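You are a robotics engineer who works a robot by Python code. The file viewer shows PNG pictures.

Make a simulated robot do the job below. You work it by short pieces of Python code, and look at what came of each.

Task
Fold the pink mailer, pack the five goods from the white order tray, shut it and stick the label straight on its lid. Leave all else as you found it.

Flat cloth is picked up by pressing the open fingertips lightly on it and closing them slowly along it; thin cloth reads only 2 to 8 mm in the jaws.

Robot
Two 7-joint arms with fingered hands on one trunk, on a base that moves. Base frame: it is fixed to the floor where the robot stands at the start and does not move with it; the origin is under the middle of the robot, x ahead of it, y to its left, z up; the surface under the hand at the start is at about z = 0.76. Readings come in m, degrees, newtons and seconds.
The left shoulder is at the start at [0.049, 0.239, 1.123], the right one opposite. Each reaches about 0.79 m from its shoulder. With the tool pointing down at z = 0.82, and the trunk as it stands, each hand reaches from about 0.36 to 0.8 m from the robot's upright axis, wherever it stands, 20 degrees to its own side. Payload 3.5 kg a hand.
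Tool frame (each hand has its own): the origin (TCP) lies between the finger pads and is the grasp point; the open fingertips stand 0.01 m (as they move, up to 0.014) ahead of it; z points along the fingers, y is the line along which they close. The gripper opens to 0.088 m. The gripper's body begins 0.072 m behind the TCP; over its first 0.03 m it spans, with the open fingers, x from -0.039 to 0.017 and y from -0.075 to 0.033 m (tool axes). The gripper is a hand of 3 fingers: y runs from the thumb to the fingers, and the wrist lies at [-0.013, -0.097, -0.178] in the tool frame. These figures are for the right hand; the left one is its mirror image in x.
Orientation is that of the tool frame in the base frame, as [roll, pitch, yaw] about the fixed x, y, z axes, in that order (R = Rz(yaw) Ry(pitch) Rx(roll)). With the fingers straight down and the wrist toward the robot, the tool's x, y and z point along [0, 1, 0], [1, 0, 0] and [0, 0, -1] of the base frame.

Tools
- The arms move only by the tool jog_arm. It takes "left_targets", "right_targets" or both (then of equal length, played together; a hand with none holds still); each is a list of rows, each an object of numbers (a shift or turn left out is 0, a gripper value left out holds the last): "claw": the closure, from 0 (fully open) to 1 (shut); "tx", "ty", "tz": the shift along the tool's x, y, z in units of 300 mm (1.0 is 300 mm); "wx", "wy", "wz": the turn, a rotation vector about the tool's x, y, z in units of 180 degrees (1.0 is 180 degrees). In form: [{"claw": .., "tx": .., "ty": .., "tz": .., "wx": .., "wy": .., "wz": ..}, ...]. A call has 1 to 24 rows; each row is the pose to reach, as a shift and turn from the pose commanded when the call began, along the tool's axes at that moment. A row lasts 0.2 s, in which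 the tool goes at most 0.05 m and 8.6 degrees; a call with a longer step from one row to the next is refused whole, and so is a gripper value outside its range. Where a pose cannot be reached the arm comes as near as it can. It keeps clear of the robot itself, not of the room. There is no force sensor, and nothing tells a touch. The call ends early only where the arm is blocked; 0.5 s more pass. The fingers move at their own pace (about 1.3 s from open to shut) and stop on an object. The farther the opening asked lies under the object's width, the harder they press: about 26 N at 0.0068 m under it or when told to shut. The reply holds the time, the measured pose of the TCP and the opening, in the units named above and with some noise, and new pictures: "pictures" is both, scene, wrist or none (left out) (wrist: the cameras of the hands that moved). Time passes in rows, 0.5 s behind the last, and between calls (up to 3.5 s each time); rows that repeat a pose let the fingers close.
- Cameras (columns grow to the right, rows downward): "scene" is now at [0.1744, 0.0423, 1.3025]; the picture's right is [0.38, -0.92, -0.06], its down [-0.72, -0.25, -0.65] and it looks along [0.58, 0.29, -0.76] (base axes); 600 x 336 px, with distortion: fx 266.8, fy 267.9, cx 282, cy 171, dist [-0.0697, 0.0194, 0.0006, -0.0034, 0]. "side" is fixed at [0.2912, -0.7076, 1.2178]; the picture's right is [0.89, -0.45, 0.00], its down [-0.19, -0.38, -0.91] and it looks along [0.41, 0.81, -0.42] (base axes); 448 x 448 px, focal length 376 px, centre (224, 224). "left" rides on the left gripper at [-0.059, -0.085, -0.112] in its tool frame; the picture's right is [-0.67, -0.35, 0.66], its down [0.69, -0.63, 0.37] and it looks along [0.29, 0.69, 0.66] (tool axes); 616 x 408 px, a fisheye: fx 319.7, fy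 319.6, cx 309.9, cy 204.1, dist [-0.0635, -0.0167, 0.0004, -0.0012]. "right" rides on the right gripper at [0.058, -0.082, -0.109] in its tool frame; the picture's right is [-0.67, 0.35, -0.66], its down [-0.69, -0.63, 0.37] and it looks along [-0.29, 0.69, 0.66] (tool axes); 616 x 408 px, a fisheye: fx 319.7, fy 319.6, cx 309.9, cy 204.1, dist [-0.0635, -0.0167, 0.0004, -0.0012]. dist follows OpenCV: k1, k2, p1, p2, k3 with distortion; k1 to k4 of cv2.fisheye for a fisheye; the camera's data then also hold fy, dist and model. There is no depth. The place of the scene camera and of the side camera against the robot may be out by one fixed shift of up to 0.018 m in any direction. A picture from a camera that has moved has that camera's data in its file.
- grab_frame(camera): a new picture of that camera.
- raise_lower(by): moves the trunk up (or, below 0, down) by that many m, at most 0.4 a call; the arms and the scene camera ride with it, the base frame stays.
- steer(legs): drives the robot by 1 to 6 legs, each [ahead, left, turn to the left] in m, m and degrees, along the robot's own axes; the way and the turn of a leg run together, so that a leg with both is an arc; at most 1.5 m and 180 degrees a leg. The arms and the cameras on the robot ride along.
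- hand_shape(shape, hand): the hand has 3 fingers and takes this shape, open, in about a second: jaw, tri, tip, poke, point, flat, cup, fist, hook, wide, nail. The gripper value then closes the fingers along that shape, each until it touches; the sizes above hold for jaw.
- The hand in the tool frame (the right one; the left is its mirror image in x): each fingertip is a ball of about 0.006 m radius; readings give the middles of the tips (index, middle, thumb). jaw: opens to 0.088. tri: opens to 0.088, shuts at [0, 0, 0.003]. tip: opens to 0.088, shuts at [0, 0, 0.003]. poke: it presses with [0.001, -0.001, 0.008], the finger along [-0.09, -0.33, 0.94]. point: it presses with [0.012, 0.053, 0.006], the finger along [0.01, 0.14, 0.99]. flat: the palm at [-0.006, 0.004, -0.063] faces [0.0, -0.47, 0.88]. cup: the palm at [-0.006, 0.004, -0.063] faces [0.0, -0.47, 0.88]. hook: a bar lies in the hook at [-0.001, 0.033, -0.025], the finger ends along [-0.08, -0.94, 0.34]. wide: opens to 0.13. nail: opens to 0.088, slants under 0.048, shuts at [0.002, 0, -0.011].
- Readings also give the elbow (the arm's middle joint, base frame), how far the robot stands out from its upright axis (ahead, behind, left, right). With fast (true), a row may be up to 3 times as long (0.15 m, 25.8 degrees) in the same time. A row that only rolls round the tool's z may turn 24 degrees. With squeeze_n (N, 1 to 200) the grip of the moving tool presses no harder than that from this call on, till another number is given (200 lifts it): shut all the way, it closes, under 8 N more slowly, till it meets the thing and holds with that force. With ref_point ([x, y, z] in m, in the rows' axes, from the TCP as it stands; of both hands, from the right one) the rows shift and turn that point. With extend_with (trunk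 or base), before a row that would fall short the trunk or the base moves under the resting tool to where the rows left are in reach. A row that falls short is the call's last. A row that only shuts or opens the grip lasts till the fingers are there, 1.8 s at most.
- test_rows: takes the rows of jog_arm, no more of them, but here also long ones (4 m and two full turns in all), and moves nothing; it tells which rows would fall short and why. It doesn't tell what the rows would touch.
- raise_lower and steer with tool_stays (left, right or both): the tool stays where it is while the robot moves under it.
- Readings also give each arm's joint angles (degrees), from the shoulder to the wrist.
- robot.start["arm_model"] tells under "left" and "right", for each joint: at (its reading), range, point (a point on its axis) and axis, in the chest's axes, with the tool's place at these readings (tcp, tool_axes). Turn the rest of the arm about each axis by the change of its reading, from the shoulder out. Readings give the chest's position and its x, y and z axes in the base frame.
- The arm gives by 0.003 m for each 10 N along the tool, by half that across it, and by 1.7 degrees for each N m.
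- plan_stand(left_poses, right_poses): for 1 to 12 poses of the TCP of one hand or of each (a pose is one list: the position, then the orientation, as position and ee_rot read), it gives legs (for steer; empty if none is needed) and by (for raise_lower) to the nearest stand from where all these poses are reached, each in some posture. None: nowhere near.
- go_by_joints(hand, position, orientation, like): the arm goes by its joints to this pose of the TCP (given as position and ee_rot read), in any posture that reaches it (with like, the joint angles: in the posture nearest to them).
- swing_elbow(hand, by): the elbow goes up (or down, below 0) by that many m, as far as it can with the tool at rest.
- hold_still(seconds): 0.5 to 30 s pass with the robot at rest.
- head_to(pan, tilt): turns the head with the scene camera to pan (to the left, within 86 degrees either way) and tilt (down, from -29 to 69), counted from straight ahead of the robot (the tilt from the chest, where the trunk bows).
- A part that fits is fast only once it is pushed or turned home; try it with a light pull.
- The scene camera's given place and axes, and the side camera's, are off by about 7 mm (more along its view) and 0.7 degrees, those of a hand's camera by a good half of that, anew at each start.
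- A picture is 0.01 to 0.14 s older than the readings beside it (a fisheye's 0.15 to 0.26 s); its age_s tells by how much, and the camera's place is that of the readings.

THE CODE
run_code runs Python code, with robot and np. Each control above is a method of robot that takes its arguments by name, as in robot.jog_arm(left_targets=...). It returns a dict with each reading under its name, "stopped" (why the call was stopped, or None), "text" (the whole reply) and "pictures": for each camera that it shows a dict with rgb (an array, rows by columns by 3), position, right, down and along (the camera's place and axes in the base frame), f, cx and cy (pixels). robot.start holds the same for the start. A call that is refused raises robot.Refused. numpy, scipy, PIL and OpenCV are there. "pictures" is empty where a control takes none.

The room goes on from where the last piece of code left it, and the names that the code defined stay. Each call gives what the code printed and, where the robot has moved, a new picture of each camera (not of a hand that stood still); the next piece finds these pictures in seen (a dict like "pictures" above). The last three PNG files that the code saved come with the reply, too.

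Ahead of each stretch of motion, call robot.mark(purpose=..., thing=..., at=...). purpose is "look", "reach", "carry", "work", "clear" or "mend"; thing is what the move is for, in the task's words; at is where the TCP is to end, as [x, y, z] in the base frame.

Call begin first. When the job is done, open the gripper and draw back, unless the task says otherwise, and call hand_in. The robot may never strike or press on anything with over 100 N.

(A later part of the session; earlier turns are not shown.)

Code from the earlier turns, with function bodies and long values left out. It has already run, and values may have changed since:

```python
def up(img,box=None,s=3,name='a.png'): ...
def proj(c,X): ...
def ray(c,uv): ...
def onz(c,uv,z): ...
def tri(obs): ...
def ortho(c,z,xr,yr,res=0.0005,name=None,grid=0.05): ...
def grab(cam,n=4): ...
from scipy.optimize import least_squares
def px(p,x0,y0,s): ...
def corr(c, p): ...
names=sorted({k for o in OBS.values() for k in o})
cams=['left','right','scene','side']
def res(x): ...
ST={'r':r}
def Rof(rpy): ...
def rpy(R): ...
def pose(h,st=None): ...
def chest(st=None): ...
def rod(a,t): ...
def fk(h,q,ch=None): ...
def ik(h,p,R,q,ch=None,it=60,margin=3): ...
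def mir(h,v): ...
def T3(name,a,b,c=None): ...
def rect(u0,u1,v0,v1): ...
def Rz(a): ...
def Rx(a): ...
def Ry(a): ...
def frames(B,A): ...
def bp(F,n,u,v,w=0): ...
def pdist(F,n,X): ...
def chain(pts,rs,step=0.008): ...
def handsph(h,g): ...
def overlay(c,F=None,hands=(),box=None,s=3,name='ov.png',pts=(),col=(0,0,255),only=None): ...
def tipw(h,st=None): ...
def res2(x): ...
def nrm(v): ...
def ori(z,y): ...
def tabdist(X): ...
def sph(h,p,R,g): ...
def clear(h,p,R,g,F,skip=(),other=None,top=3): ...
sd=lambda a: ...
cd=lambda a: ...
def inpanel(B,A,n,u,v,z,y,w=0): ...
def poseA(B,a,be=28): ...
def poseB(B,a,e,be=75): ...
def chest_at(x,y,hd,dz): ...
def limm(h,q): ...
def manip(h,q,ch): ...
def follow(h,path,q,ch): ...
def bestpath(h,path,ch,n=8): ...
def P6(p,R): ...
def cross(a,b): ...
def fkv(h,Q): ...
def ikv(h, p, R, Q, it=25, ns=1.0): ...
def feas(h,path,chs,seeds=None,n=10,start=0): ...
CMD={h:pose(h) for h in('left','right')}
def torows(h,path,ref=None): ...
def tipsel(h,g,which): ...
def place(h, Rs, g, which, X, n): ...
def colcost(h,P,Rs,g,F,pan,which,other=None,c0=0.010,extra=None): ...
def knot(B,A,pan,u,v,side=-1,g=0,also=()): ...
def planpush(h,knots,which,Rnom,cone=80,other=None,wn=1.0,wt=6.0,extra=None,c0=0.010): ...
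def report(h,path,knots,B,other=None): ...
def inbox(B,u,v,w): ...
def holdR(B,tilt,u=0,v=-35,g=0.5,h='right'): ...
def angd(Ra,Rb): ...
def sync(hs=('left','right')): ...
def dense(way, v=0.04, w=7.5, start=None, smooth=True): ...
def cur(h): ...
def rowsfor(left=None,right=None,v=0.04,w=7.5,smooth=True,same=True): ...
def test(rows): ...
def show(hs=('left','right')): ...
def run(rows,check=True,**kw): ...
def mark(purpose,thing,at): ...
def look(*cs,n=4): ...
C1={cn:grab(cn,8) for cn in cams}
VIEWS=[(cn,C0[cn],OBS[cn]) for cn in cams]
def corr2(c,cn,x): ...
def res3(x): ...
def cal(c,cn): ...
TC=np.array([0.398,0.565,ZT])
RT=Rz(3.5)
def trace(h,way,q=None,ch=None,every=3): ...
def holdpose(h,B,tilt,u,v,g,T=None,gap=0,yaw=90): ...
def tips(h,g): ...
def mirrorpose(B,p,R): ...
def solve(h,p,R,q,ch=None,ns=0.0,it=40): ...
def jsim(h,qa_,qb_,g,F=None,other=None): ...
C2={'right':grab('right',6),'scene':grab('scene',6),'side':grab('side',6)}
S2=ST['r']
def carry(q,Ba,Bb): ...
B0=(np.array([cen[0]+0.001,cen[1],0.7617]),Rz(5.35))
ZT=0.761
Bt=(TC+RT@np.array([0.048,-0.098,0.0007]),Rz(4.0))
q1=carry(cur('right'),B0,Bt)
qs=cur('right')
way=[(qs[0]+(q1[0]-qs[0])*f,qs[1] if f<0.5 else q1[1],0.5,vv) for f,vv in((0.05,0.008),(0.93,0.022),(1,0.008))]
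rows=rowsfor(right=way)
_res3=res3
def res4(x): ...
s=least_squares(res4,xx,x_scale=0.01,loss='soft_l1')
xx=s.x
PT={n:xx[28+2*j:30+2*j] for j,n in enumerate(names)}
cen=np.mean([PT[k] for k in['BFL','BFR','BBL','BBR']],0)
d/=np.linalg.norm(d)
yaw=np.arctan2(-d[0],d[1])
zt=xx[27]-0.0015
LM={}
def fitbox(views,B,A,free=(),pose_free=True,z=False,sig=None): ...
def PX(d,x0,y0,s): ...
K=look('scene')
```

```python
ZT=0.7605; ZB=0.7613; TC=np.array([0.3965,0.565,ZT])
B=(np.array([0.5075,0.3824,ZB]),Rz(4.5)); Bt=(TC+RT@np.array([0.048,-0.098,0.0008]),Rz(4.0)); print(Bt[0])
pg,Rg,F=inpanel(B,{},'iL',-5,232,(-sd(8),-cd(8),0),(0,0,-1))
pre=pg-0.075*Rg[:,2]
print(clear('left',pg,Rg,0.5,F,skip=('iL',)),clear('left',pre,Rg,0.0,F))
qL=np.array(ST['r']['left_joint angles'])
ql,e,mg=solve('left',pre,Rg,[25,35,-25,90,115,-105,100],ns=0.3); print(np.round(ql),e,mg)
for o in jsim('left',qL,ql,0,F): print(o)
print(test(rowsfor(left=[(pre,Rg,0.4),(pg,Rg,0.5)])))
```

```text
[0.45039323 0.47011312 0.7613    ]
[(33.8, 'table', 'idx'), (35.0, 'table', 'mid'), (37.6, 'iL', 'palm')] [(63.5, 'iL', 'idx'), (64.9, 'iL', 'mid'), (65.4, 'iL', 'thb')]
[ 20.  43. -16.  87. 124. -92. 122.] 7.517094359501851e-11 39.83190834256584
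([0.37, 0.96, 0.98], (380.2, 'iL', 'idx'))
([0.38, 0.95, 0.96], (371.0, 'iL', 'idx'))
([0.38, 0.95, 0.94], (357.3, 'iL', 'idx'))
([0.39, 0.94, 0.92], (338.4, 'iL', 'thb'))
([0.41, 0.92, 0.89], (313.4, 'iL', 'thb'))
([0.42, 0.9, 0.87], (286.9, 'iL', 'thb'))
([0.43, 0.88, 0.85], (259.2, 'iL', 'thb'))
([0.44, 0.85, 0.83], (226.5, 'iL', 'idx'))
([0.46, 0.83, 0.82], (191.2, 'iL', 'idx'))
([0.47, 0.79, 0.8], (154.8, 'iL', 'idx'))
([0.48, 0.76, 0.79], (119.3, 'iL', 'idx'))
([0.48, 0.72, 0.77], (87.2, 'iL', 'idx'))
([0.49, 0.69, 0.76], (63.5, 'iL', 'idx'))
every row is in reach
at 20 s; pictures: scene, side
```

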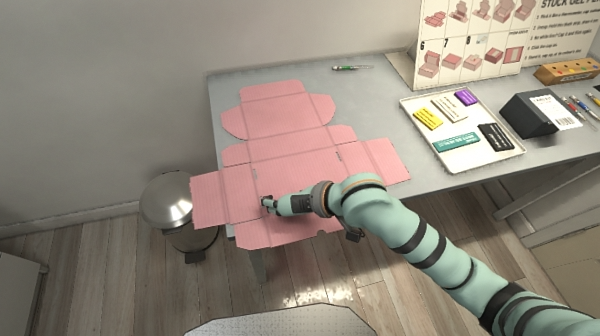

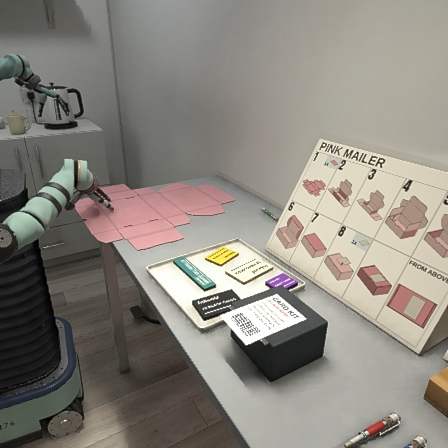

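```python
def gbj(h,p,R,like):
    r=robot.go_by_joints(hand=h,position=[float(a) for a in p],orientation=[float(a) for a in rpy(R)],like=[float(a) for a in like]); ST['r']=r; CMD[h]=(np.array(p),R); show()
mark('reach','pink mailer',pg)
gbj('left',pre,Rg,ql)
run(rowsfor(left=[(pg,Rg,0.65,0.025)]))
K=look('left','scene')
overlay(K['left'],F,(),None,2.4,'o1.png',pts=list(tipw('left')))
overlay(K['scene'],F,(),(130,70,430,300),5,'o3.png',pts=list(tipw('left')));
```

```text
left p [0.4887 0.6889 0.7615] dp mm [-0.2  0.7  0.2] dR 0.2 w 0.0875 q [19.7, 44.8, -17.1, 88.0, 125.0, -90.1, 121.9]
right p [0.4534 0.4351 0.7741] dp mm [ 0.1 -0.1  3.7] dR 0.5 w 0.0439 q [16.0, 30.2, -33.1, 123.6, 55.5, -65.1, -42.1]
t 23.0 chest [0.0698, 0.5037, 1.1217] None
left p [0.4846 0.6133 0.7604] dp mm [ 0.3  0.  -0.9] dR 0.3 w 0.0347 q [21.7, 38.5, -22.0, 93.6, 114.6, -84.1, 129.1]
t 24.3 chest [0.0696, 0.5032, 1.1218] None
at 24 s; pictures: scene, left, side, o1.png, o3.png
```

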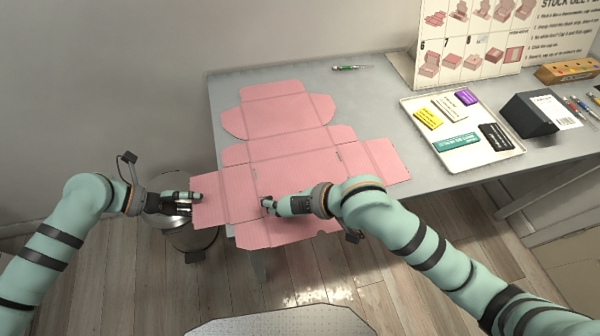

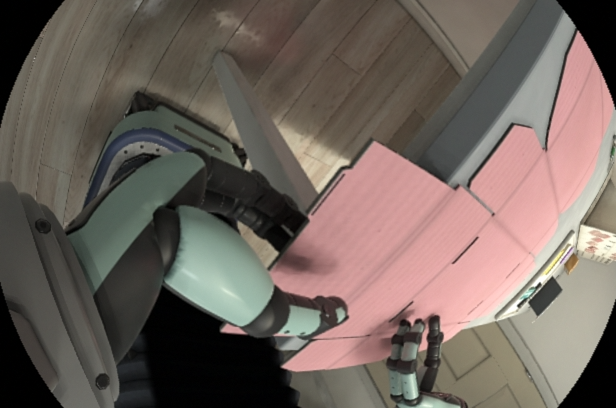

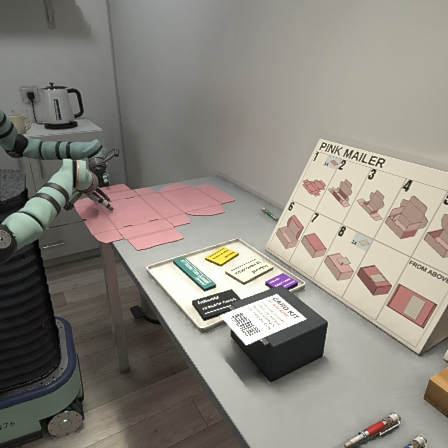

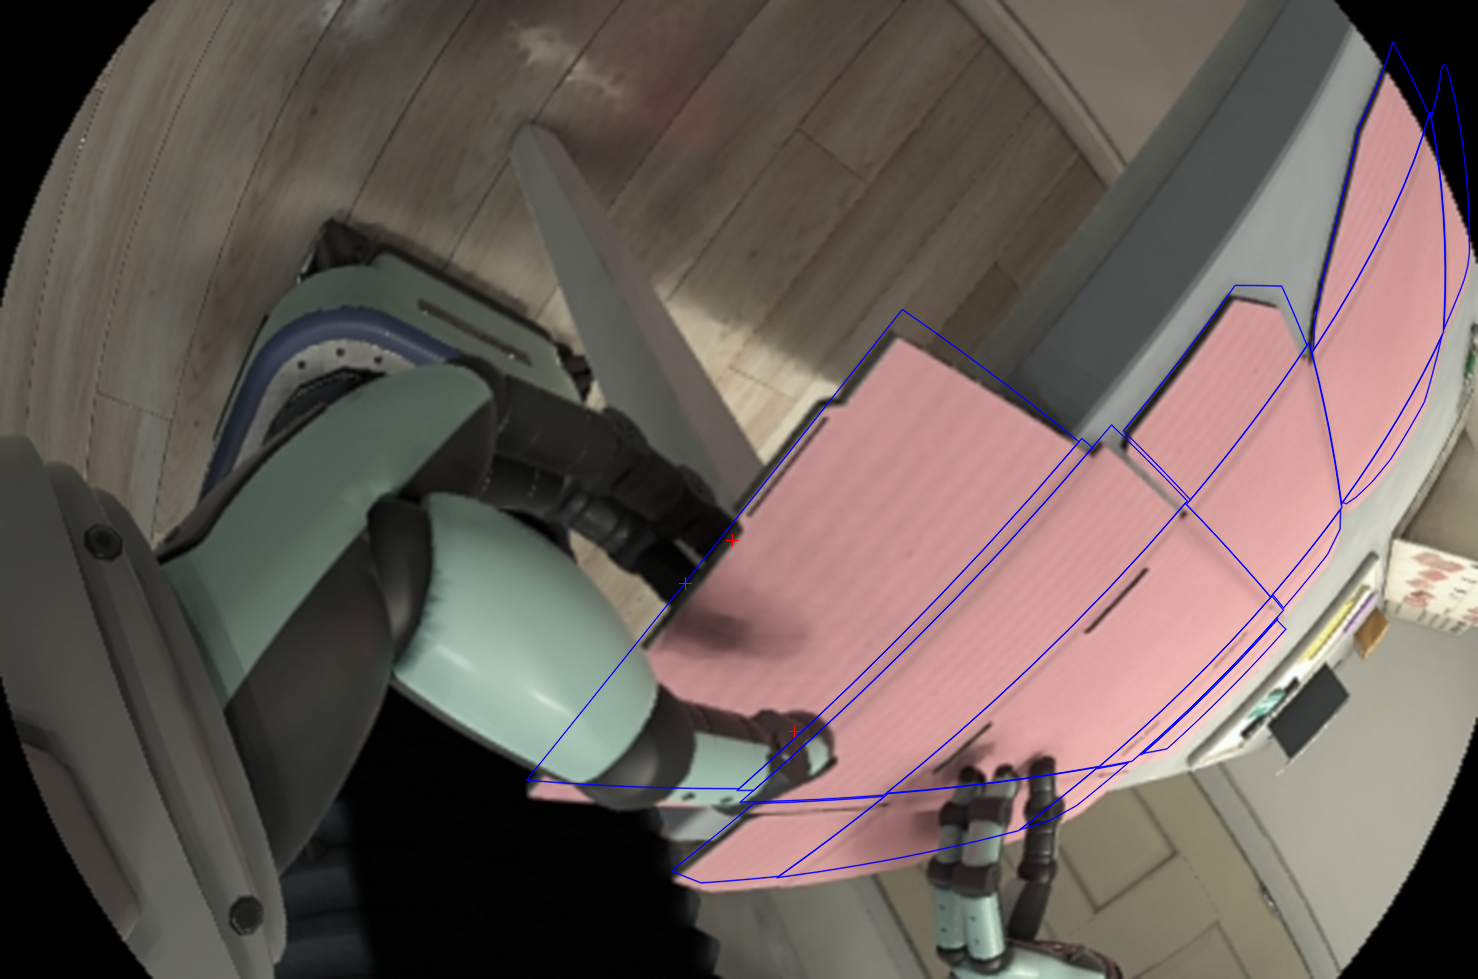

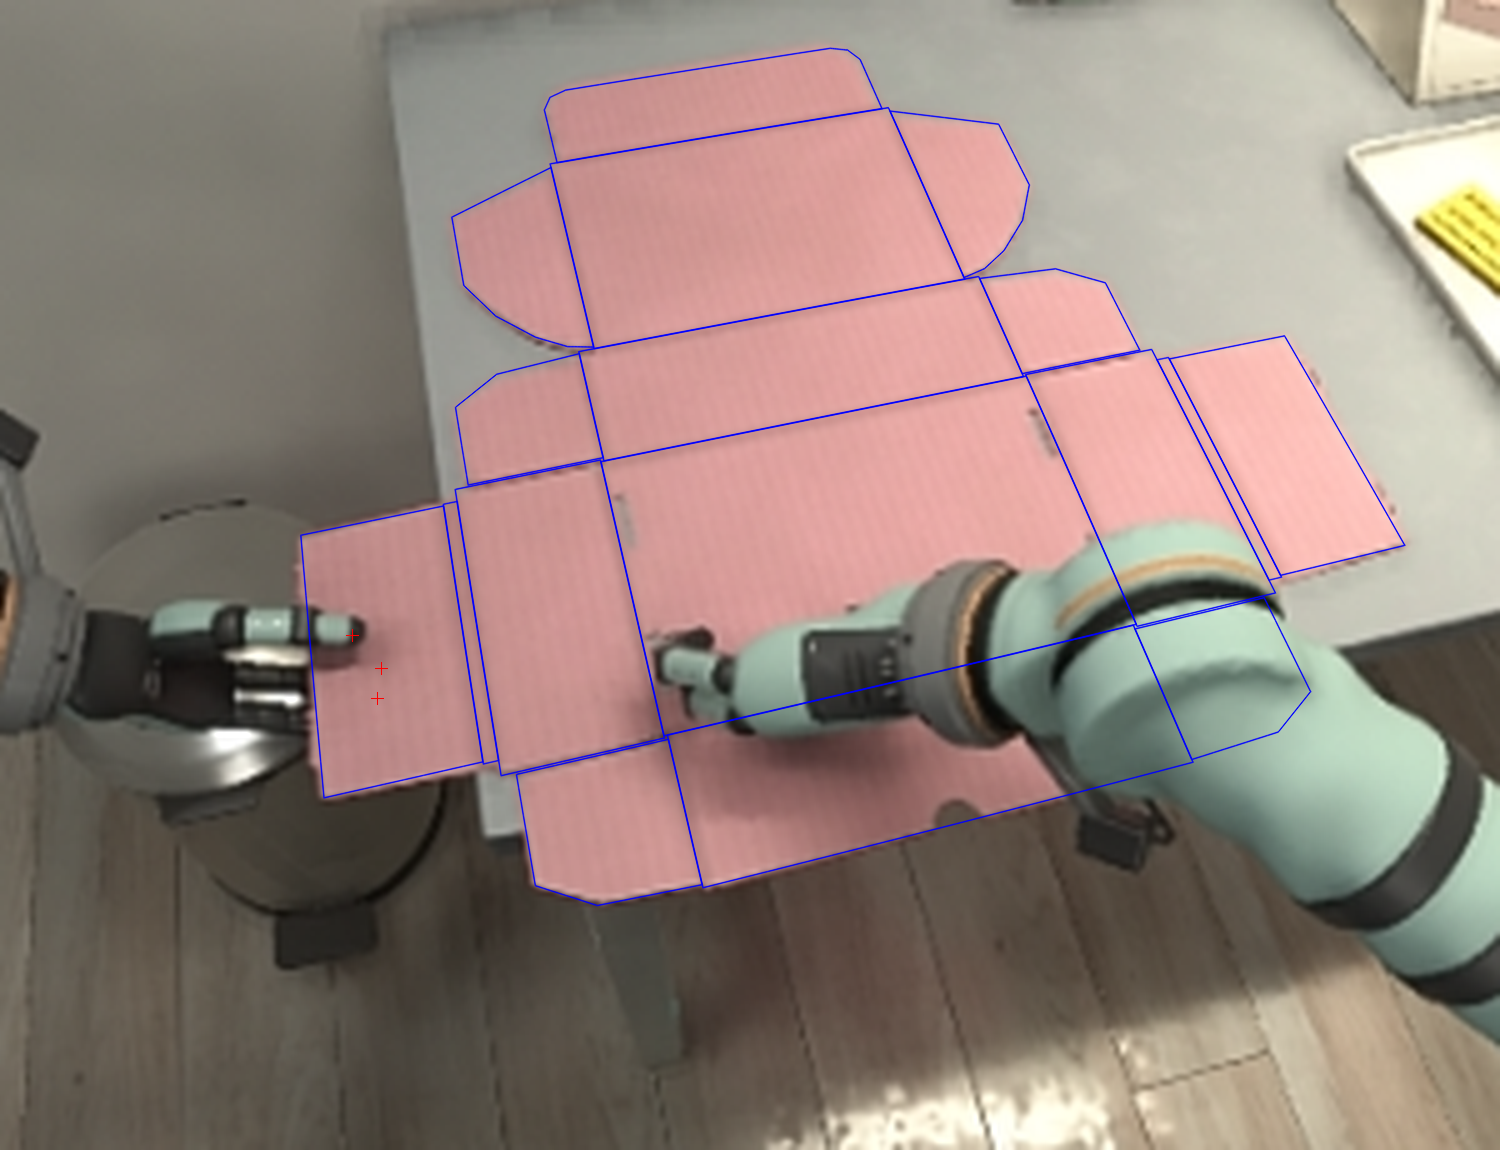

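```python
def grip(h,g,n=1,**kw): return run({h:[(*CMD[h],g)]*n},check=False,**kw)
mark('reach','pink mailer',pg)
grip('left',1.0); print(ST['r']['left_fingertips'],tipw('left'))
qRhold=cur('right')
q1=carry(cur('left'),B,Bt); qs=cur('left')
mark('carry','pink mailer',q1[0])
rl=rowsfor(left=[(qs[0]+(q1[0]-qs[0])*0.9,q1[1],1,0.02),q1+(0.008,)])['left']
up_=(qRhold[0]+[0,0,0.012],qRhold[1],0.5)
rows={'left':[qs]*2+rl,'right':[up_]*(2+len(rl))}
run(rows); print(ST['r']['left_fingertips'])
K=look('scene')
overlay(K['scene'],frames(Bt,{}),(),(100,70,420,310),5,'o3.png',pts=list(tipw('left')));
```

```text
left p [0.4833 0.6127 0.761 ] dp mm [-1.  -0.6 -0.3] dR 0.3 w 0.0 q [21.6, 38.6, -22.0, 93.9, 114.5, -84.1, 129.3]
t 26.0 chest [0.0693, 0.5033, 1.1218] None
[[-0.0069, 0.0012, 0.0027], [0.0091, 0.0028, 0.003], [0.0001, -0.0096, 0.0028]] [[0.49000704 0.60955854 0.75978064]
 [0.47401538 0.61028925 0.75823702]
 [0.48305406 0.60992685 0.77060516]]
left p [0.429  0.7004 0.7611] dp mm [-0.2 -0.8 -0.2] dR 0.2 w 0.0 q [8.1, 48.4, -13.6, 99.5, 124.3, -87.4, 121.3]
right p [0.4534 0.4338 0.7824] dp mm [ 0.1 -1.4  0. ] dR 0.2 w 0.045 q [16.8, 30.6, -32.7, 124.9, 56.3, -66.7, -40.1]
t 28.0 chest [0.0703, 0.5033, 1.1215] None
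[[-0.0061, 0.0012, 0.0029], [0.0087, 0.0019, 0.0027], [-0.0001, -0.0082, 0.0018]]
at 28 s; pictures: scene, right, left, side, o3.png
```

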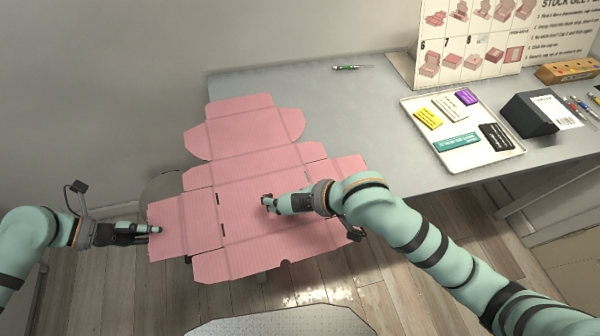

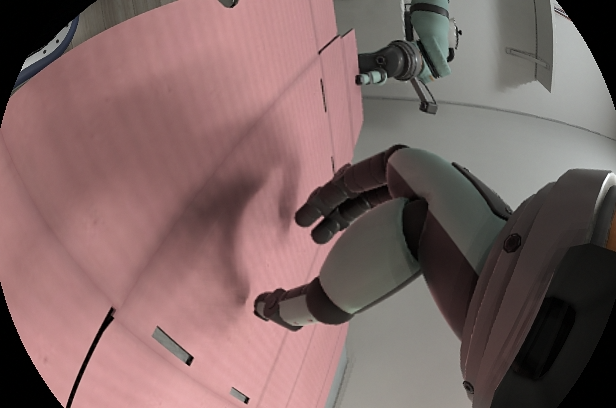

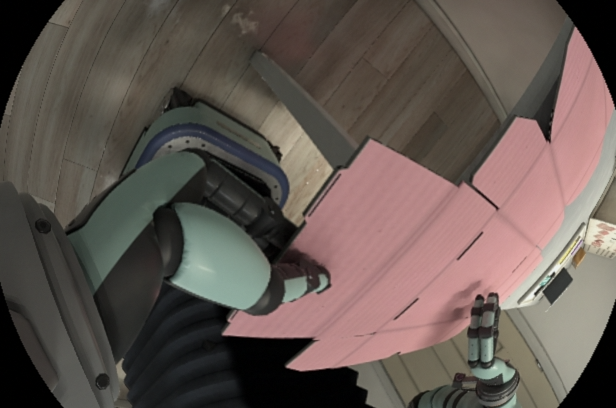

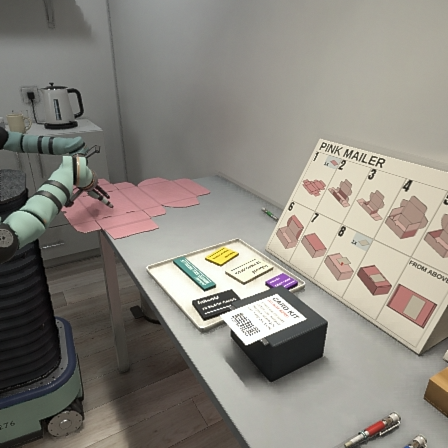

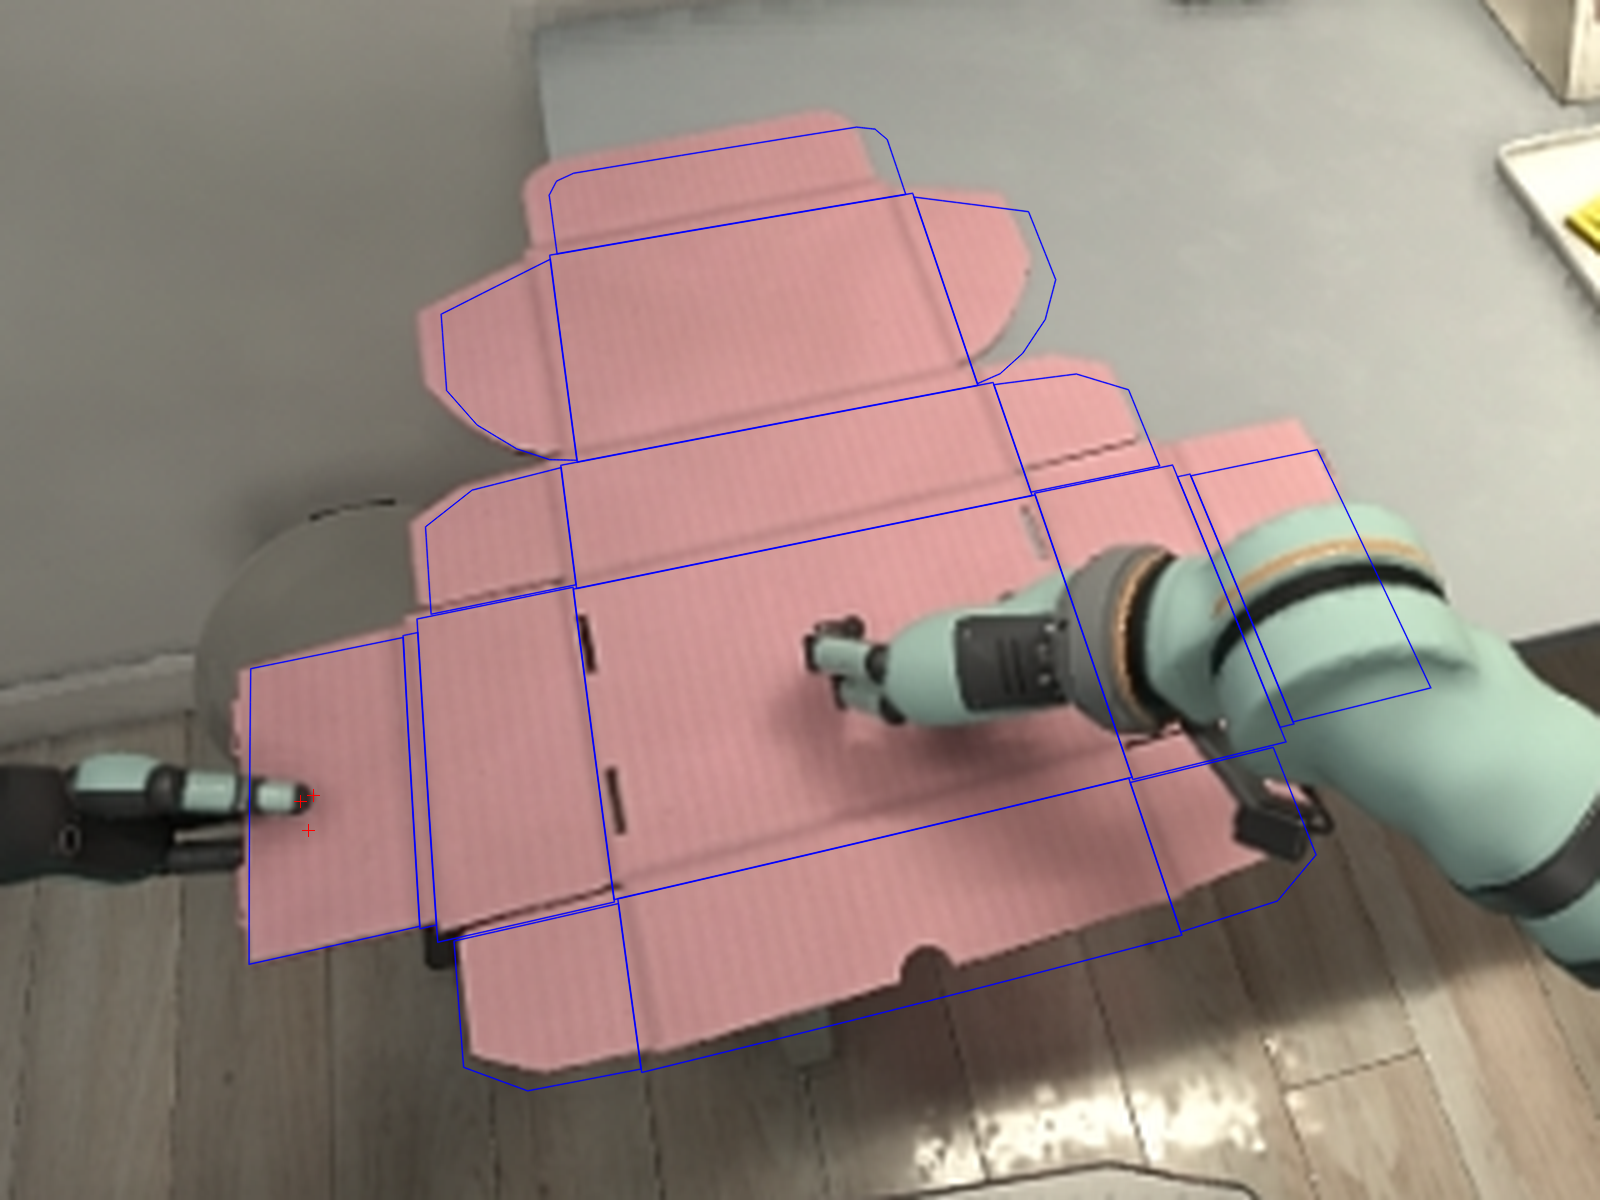

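```python
B,A=fitbox([(K['scene'],PX(dict(BBL=(563,580),BBR=(1018,470),BFL=(620,885),BFR=(1123,745),HL=(560,455),HR=(960,364),IBL=(238,670),IFL=(246,962),IBR=(1297,419),FTL=(660,1050),EFL=(470,1052),DFL=(416,312),DFR=(1003,192),LR=(878,180),EBL=(409,524),EBR=(1110,364)),100,70,5))],Bt,{},free=('oL',))
F=frames(B,{})
for k in('BFL','BFR','OFR','IFR','BBL','BTL'): print(k,np.round((bp(F,*LM[k])-TC)@RT*1000))
```

```text
box [0.4609 0.4718 0.7613] yaw 6.43 {'oL': 1.7} res [0.  0.1 0.6 0.6 0.3 0.2 0.7 0.8 0.8 1.6 0.9 0.6 0.7 1.  0.4 0.6]
BFL [-19.   9.   1.]
BFR [  -8. -210.    1.]
OFR [  -5. -280.    1.]
IFR [   6. -353.    1.]
BBL [125.  16.   1.]
BTL [193.  18.   1.]
at 28 s; pictures: none, as the robot has not moved
```

```python
Bt=(TC+RT@np.array([0.047,-0.096,0.0008]),Rz(3.0))
q1=carry(cur('left'),B,Bt); qs=cur('left')
mark('carry','pink mailer',q1[0])
rl=rowsfor(left=[q1],v=0.004,w=2)['left']; rl=dense([q1],start=qs)[0](4)
dn=(qRhold[0]+[0,0,0.0005],qRhold[1],0.5); md=(qRhold[0]+[0,0,0.005],qRhold[1],0.5)
rows={'left':rl+[rl[-1]]*2,'right':[up_]*4+[md,dn]}
run(rows); print(ST['r']['left_fingertips'])
K=look('scene')
overlay(K['scene'],frames(Bt,{}),(),(100,70,420,310),5,'o3.png',pts=list(tipw('left')));
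```

```text
left p [0.4306 0.7037 0.7614] dp mm [-0.8  0.8  0.1] dR 0.2 w 0.0 q [10.8, 48.8, -15.1, 96.7, 127.0, -90.7, 119.6]
right p [0.4532 0.4354 0.7734] dp mm [-0.1  0.2  2.5] dR 0.3 w 0.0449 q [16.1, 30.3, -33.3, 123.6, 55.3, -64.7, -41.8]
t 29.7 chest [0.0696, 0.5033, 1.1217] None
[[-0.0061, 0.0012, 0.0029], [0.0087, 0.0019, 0.0027], [-0.0017, -0.0081, 0.002]]
at 30 s; pictures: scene, right, left, side, o3.png
```

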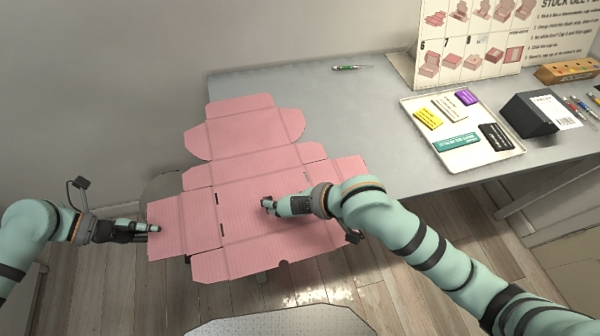

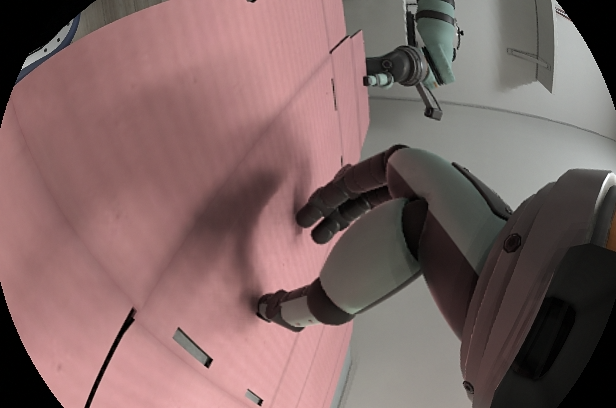

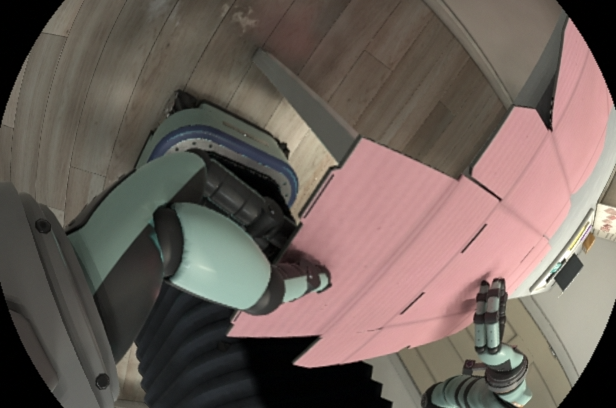

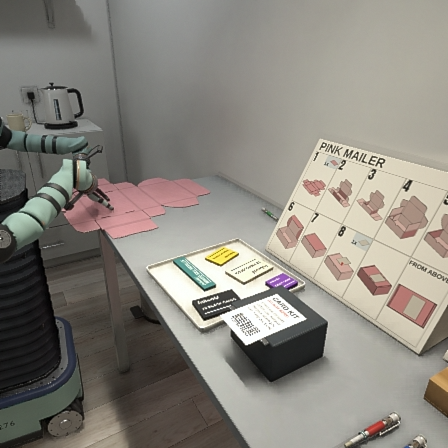

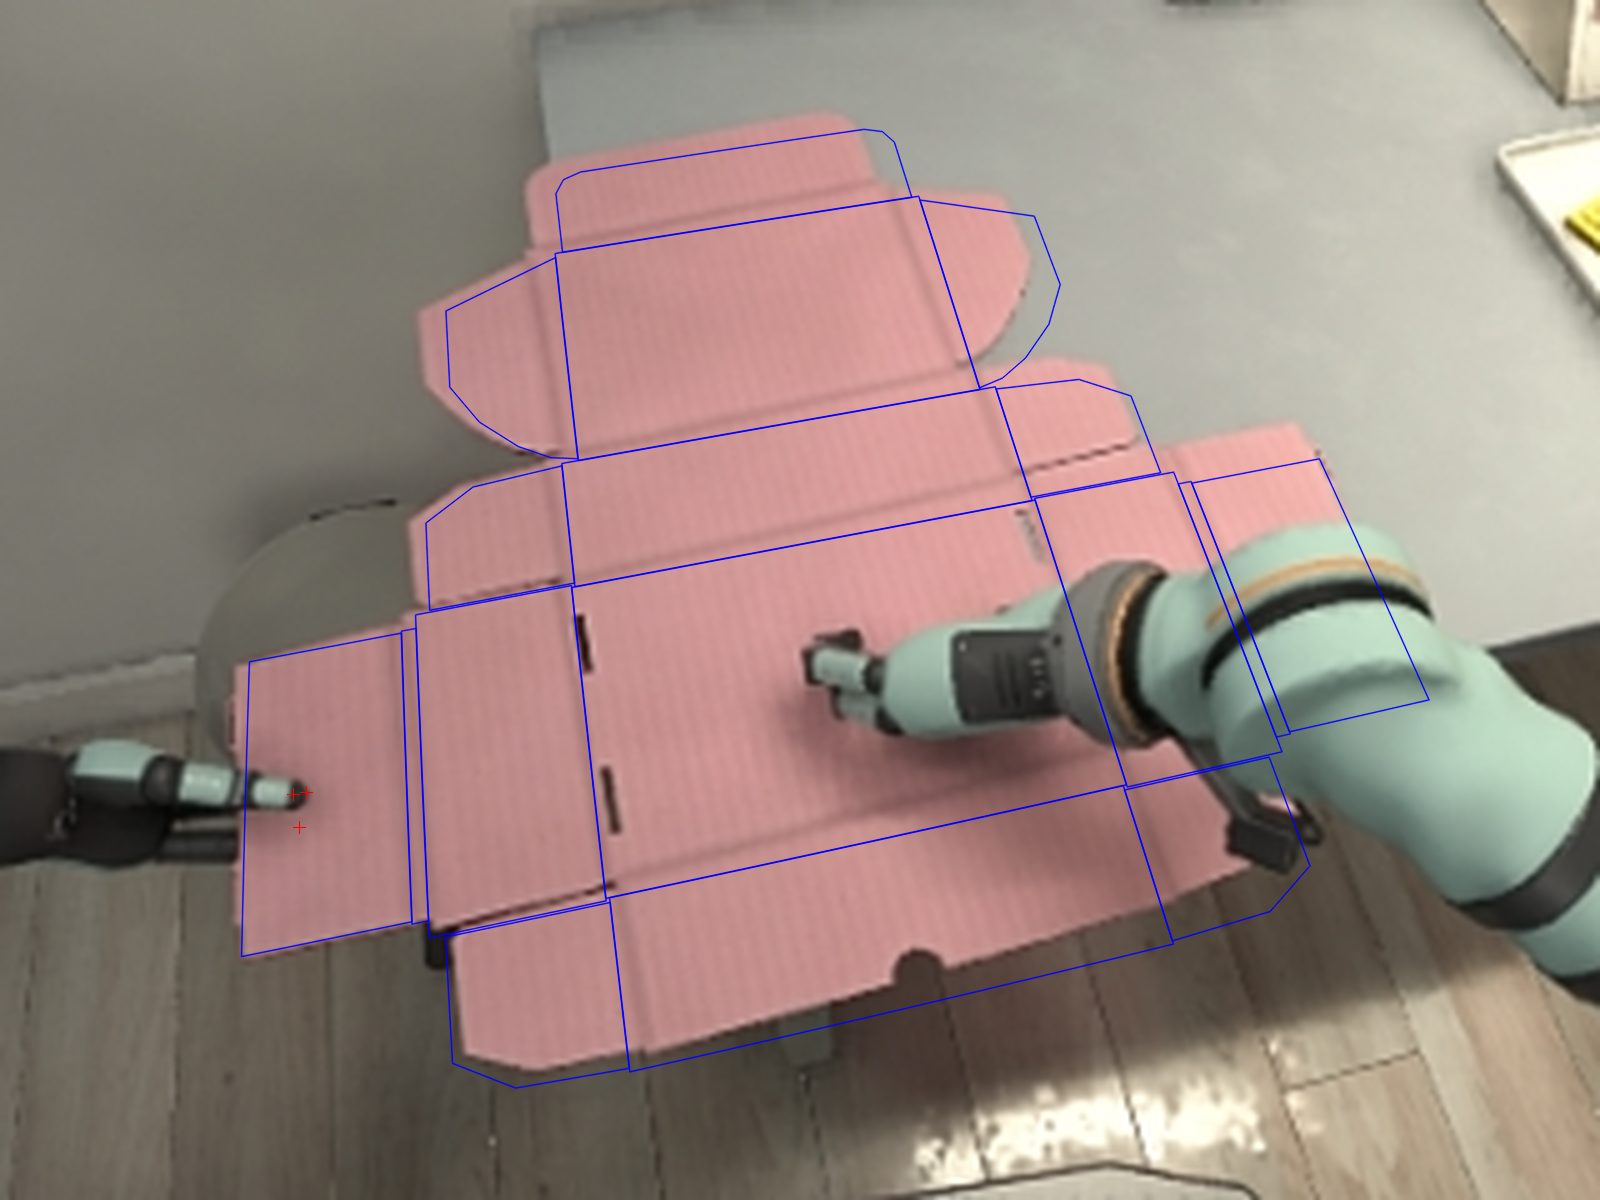

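```python
B,A=fitbox([(K['scene'],PX(dict(BBL=(560,580),BBR=(1015,473),BFL=(613,885),HL=(558,455),HR=(958,366),IBL=(235,666),IFL=(239,959),IBR=(1295,423),FTL=(650,1050),EFL=(461,1050),DFL=(417,312),DFR=(1003,194),LR=(880,182),EBL=(408,522),EBR=(1109,366)),100,70,5))],B,{},free=('oL',))
def pinchpose(B,A,n,u,v,z,y):
    p,R,F=inpanel(B,A,n,u,v,z,y); return p+0.003*R[:,1],R,F
def poseA(B,a,be=28): return pinchpose(B,{'back':a},'ebL',114,128,(-sd(be),-cd(be),0),(0,0,-1))
def sweep(h,rows,F,skip=(),other=None,every=1):
    w=[(clear(h,*q,F(i) if callable(F) else F,skip=skip,other=other,top=1)[0],i) for i,q in enumerate(rows[h]) if i%every==0]; w.sort(); return w[:3]
F=frames(B,{}); be=28
pa,Ra,_=poseA(B,0,be); qs=cur('left')
way=[(qs[0],qs[1],0.4),(inbox(B,55,232,-2),qs[1],0.6,0.03),(inbox(B,118,205,-2),B[1]@ori((-sd(20),-cd(20),0),(0,0,-1)),0.6,0.03),(inbox(B,124,160,-2),Ra,0.65,0.03),(pa,Ra,0.75,0.02)]
rows=rowsfor(left=way); print(len(rows['left']),sweep('left',{'left':rows['left'][2:]},F))
fold=[poseA(B,a,be)[:2]+(1,) for a in np.linspace(0,120,13)]
print(test(rowsfor(left=way+fold)))
trace('left',way+fold,every=5)
HRs=sph('right',*pose('right'),0.5)
for a in(60,90,105,115,120,125): print(a,clear('left',*poseA(B,a,be)[:2],1,poseA(B,a,be)[2],skip=('ebL',),other=HRs,top=2),clear('right',*pose('right'),0.5,poseA(B,a,be)[2],skip=('base','table'),top=1))
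```

```text
box [0.4604 0.4737 0.7613] yaw 6.01 {'oL': 1.9} res [0.1 0.2 0.4 0.2 0.2 0.5 0.9 0.7 1.2 1.2 0.4 0.7 0.7 0.3 0.7]
11 [((6.6, 'ebL', 'thb'), 8), ((9.3, 'ebL', 'thb'), 7), ((12.8, 'ebL', 'thb'), 6)]
every row is in reach
0 [ 11.  48. -15.  96. 127. -91. 119.] err 0 marg 37 elbow [0.17 0.96 0.91]
5 [  31.   43.  -20.   71.  132. -101.  116.] err 0 marg 32 elbow [0.26 0.92 0.92]
10 [  48.   29.  -26.   51.  129. -110.  113.] err 0 marg 35 elbow [0.34 0.83 0.92]
15 [ 34.  33. -19.  83. 105. -89. 101.] err 0 marg 56 elbow [0.28 0.87 0.89]
20 [ 17.  29. -12. 106.  76. -65.  77.] err 0 marg 38 elbow [0.2  0.87 0.86]
25 [  3.  27. -15. 111.  70. -26.  27.] err 0 marg 33 elbow [0.12 0.87 0.84]
27 [ 12.  47. -40. 108.  69.  16.  10.] err 0 marg 36 elbow [0.17 0.95 0.9 ]
60 [(10.7, 'back', 'idx'), (11.0, 'back', 'thb')] [(37.8, 'oR', 'thb')]
90 [(10.7, 'back', 'idx'), (11.0, 'back', 'thb')] [(37.8, 'oR', 'thb')]
105 [(10.7, 'back', 'idx'), (11.0, 'back', 'thb')] [(37.8, 'oR', 'thb')]
115 [(10.7, 'back', 'idx'), (11.0, 'back', 'thb')] [(37.8, 'oR', 'thb')]
120 [(8.1, 'iL', 'flg'), (9.6, 'iL', 'wr')] [(33.0, 'dR', 'flg')]
125 [(-0.0, 'iL', 'flg'), (0.1, 'iL', 'wr')] [(17.3, 'dR', 'flg')]
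at 30 s; pictures: scene, side
```

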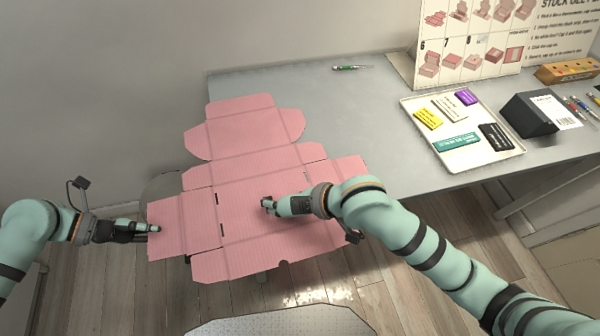

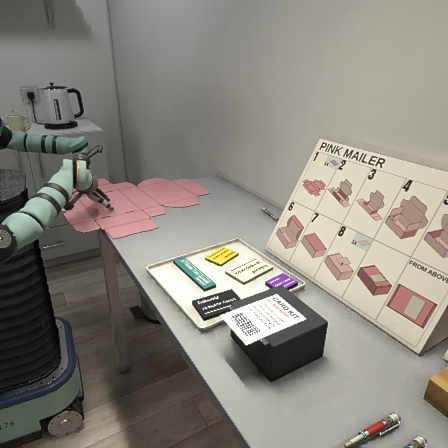

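```python
def seg(h,way,start=None,v=0.04,w=7.5,smooth=True):
    f,n=dense(way,v,w,start or cur(h),smooth); return f(n)
qs=cur('left'); o_=(qs[0],qs[1],0.6)
rl=[o_]+seg('left',way[1:],o_)+[(pa,Ra,1.0)]
mark('reach','pink mailer back wall',pa)
run({'left':rl}); print(ST['r']['left_fingertips'],tipw('left'))
K=look('left','scene')
overlay(K['left'],F,(),None,2.4,'o1.png',pts=list(tipw('left')))
overlay(K['scene'],F,(),(100,70,420,310),5,'o3.png',pts=list(tipw('left')));
```

```text
left p [0.5611 0.613  0.7581] dp mm [ 0.8  0.  -0.2] dR 0.3 w 0.0 q [47.9, 31.0, -29.1, 53.1, 131.2, -107.6, 113.0]
t 35.1 chest [0.0717, 0.5021, 1.1228] None
[[-0.005, 0.0009, 0.0029], [0.0109, 0.0024, 0.002], [-0.0003, -0.0076, 0.0007]] [[0.56464777 0.60844226 0.75717243]
 [0.5502399  0.61523975 0.7557311 ]
 [0.56113058 0.61220406 0.76569642]]
at 35 s; pictures: scene, left, side, o1.png, o3.png
```

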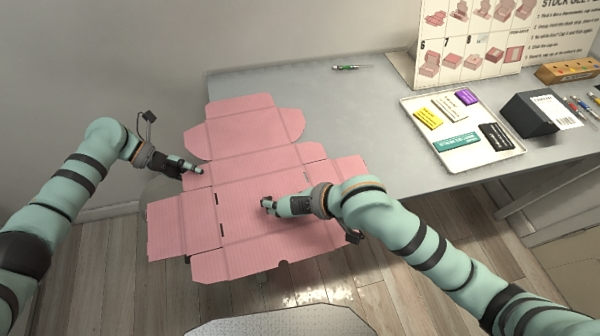

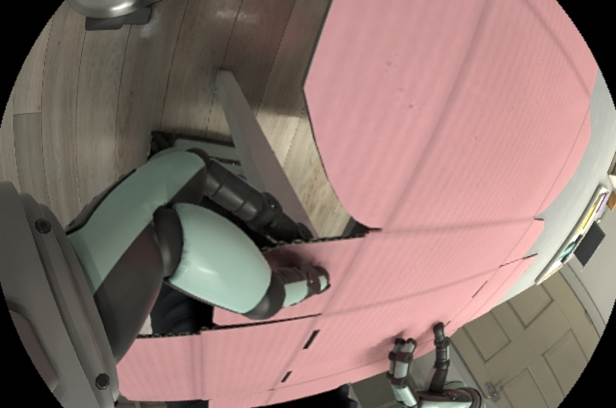

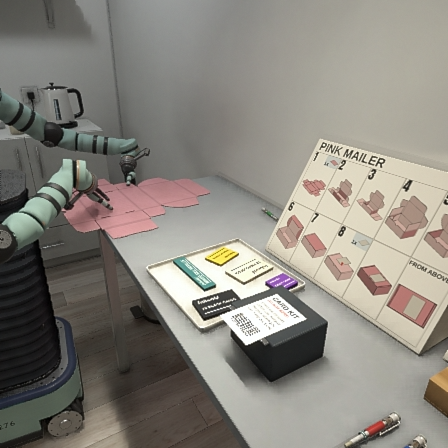

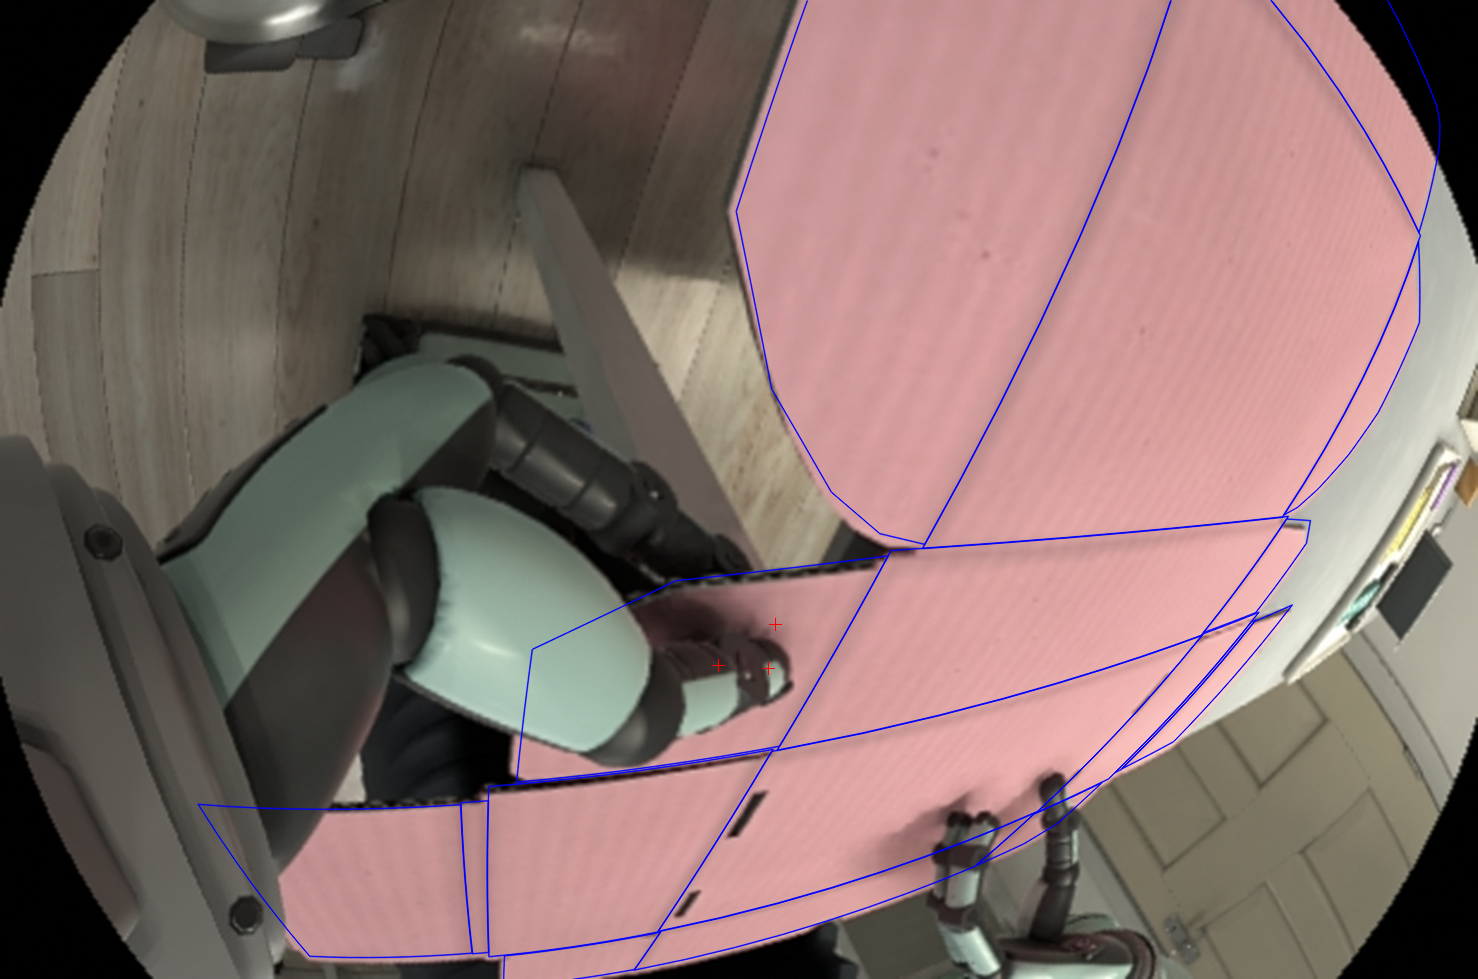

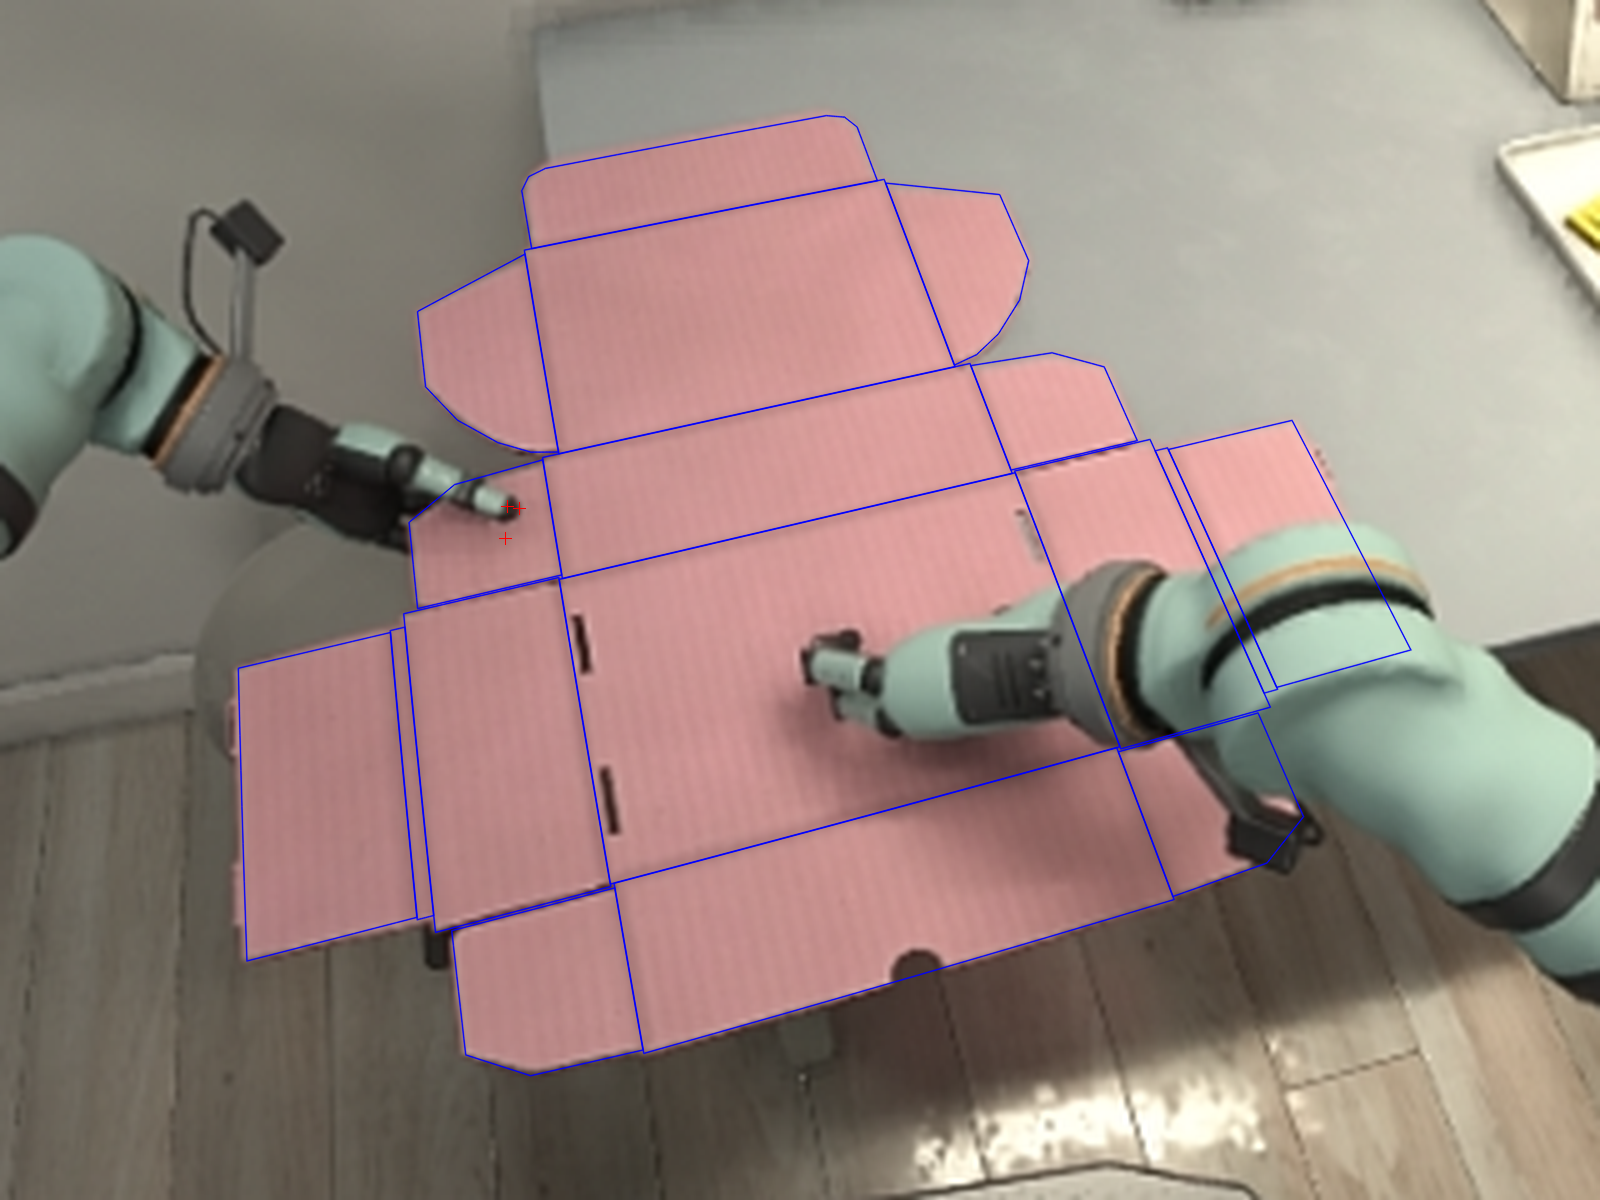

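```python
mark('work','pink mailer back wall',poseA(B,112,be)[0])
run({'left':[poseA(B,a,be)[:2]+(1,) for a in(3,9,16,24,32,40,48,56)]}); show(); print(ST['r']['left_fingertips'])
K=look('scene','side'); F=frames(B,{'back':56})
overlay(K['side'],F,(),(40,100,260,260),6,'o1.png')
overlay(K['scene'],F,(),(100,30,420,310),4.5,'o3.png',pts=list(tipw('left')));
```

```text
left p [0.5465 0.6142 0.793 ] dp mm [ 1.9  2.9 -1.2] dR 0.4 w 0.0 q [23.0, 33.8, -15.3, 100.8, 85.0, -72.0, 87.6]
t 37.1 chest [0.0696, 0.5042, 1.1218] None
left p [0.5465 0.6142 0.793 ] dp mm [ 1.9  2.9 -1.2] dR 0.4 w 0.0 q [23.0, 33.8, -15.3, 100.8, 85.0, -72.0, 87.6]
right p [0.4512 0.4368 0.7768] dp mm [-2.1  1.6  5.9] dR 0.3 w 0.0438 q [16.2, 30.5, -33.3, 124.2, 55.5, -65.3, -41.2]
t 37.1 chest [0.0696, 0.5042, 1.1218] None
[[-0.0045, 0.0047, 0.0038], [0.0107, -0.0006, 0.0008], [-0.0029, -0.0054, 0.0012]]
at 37 s; pictures: scene, left, side, o1.png, o3.png
```

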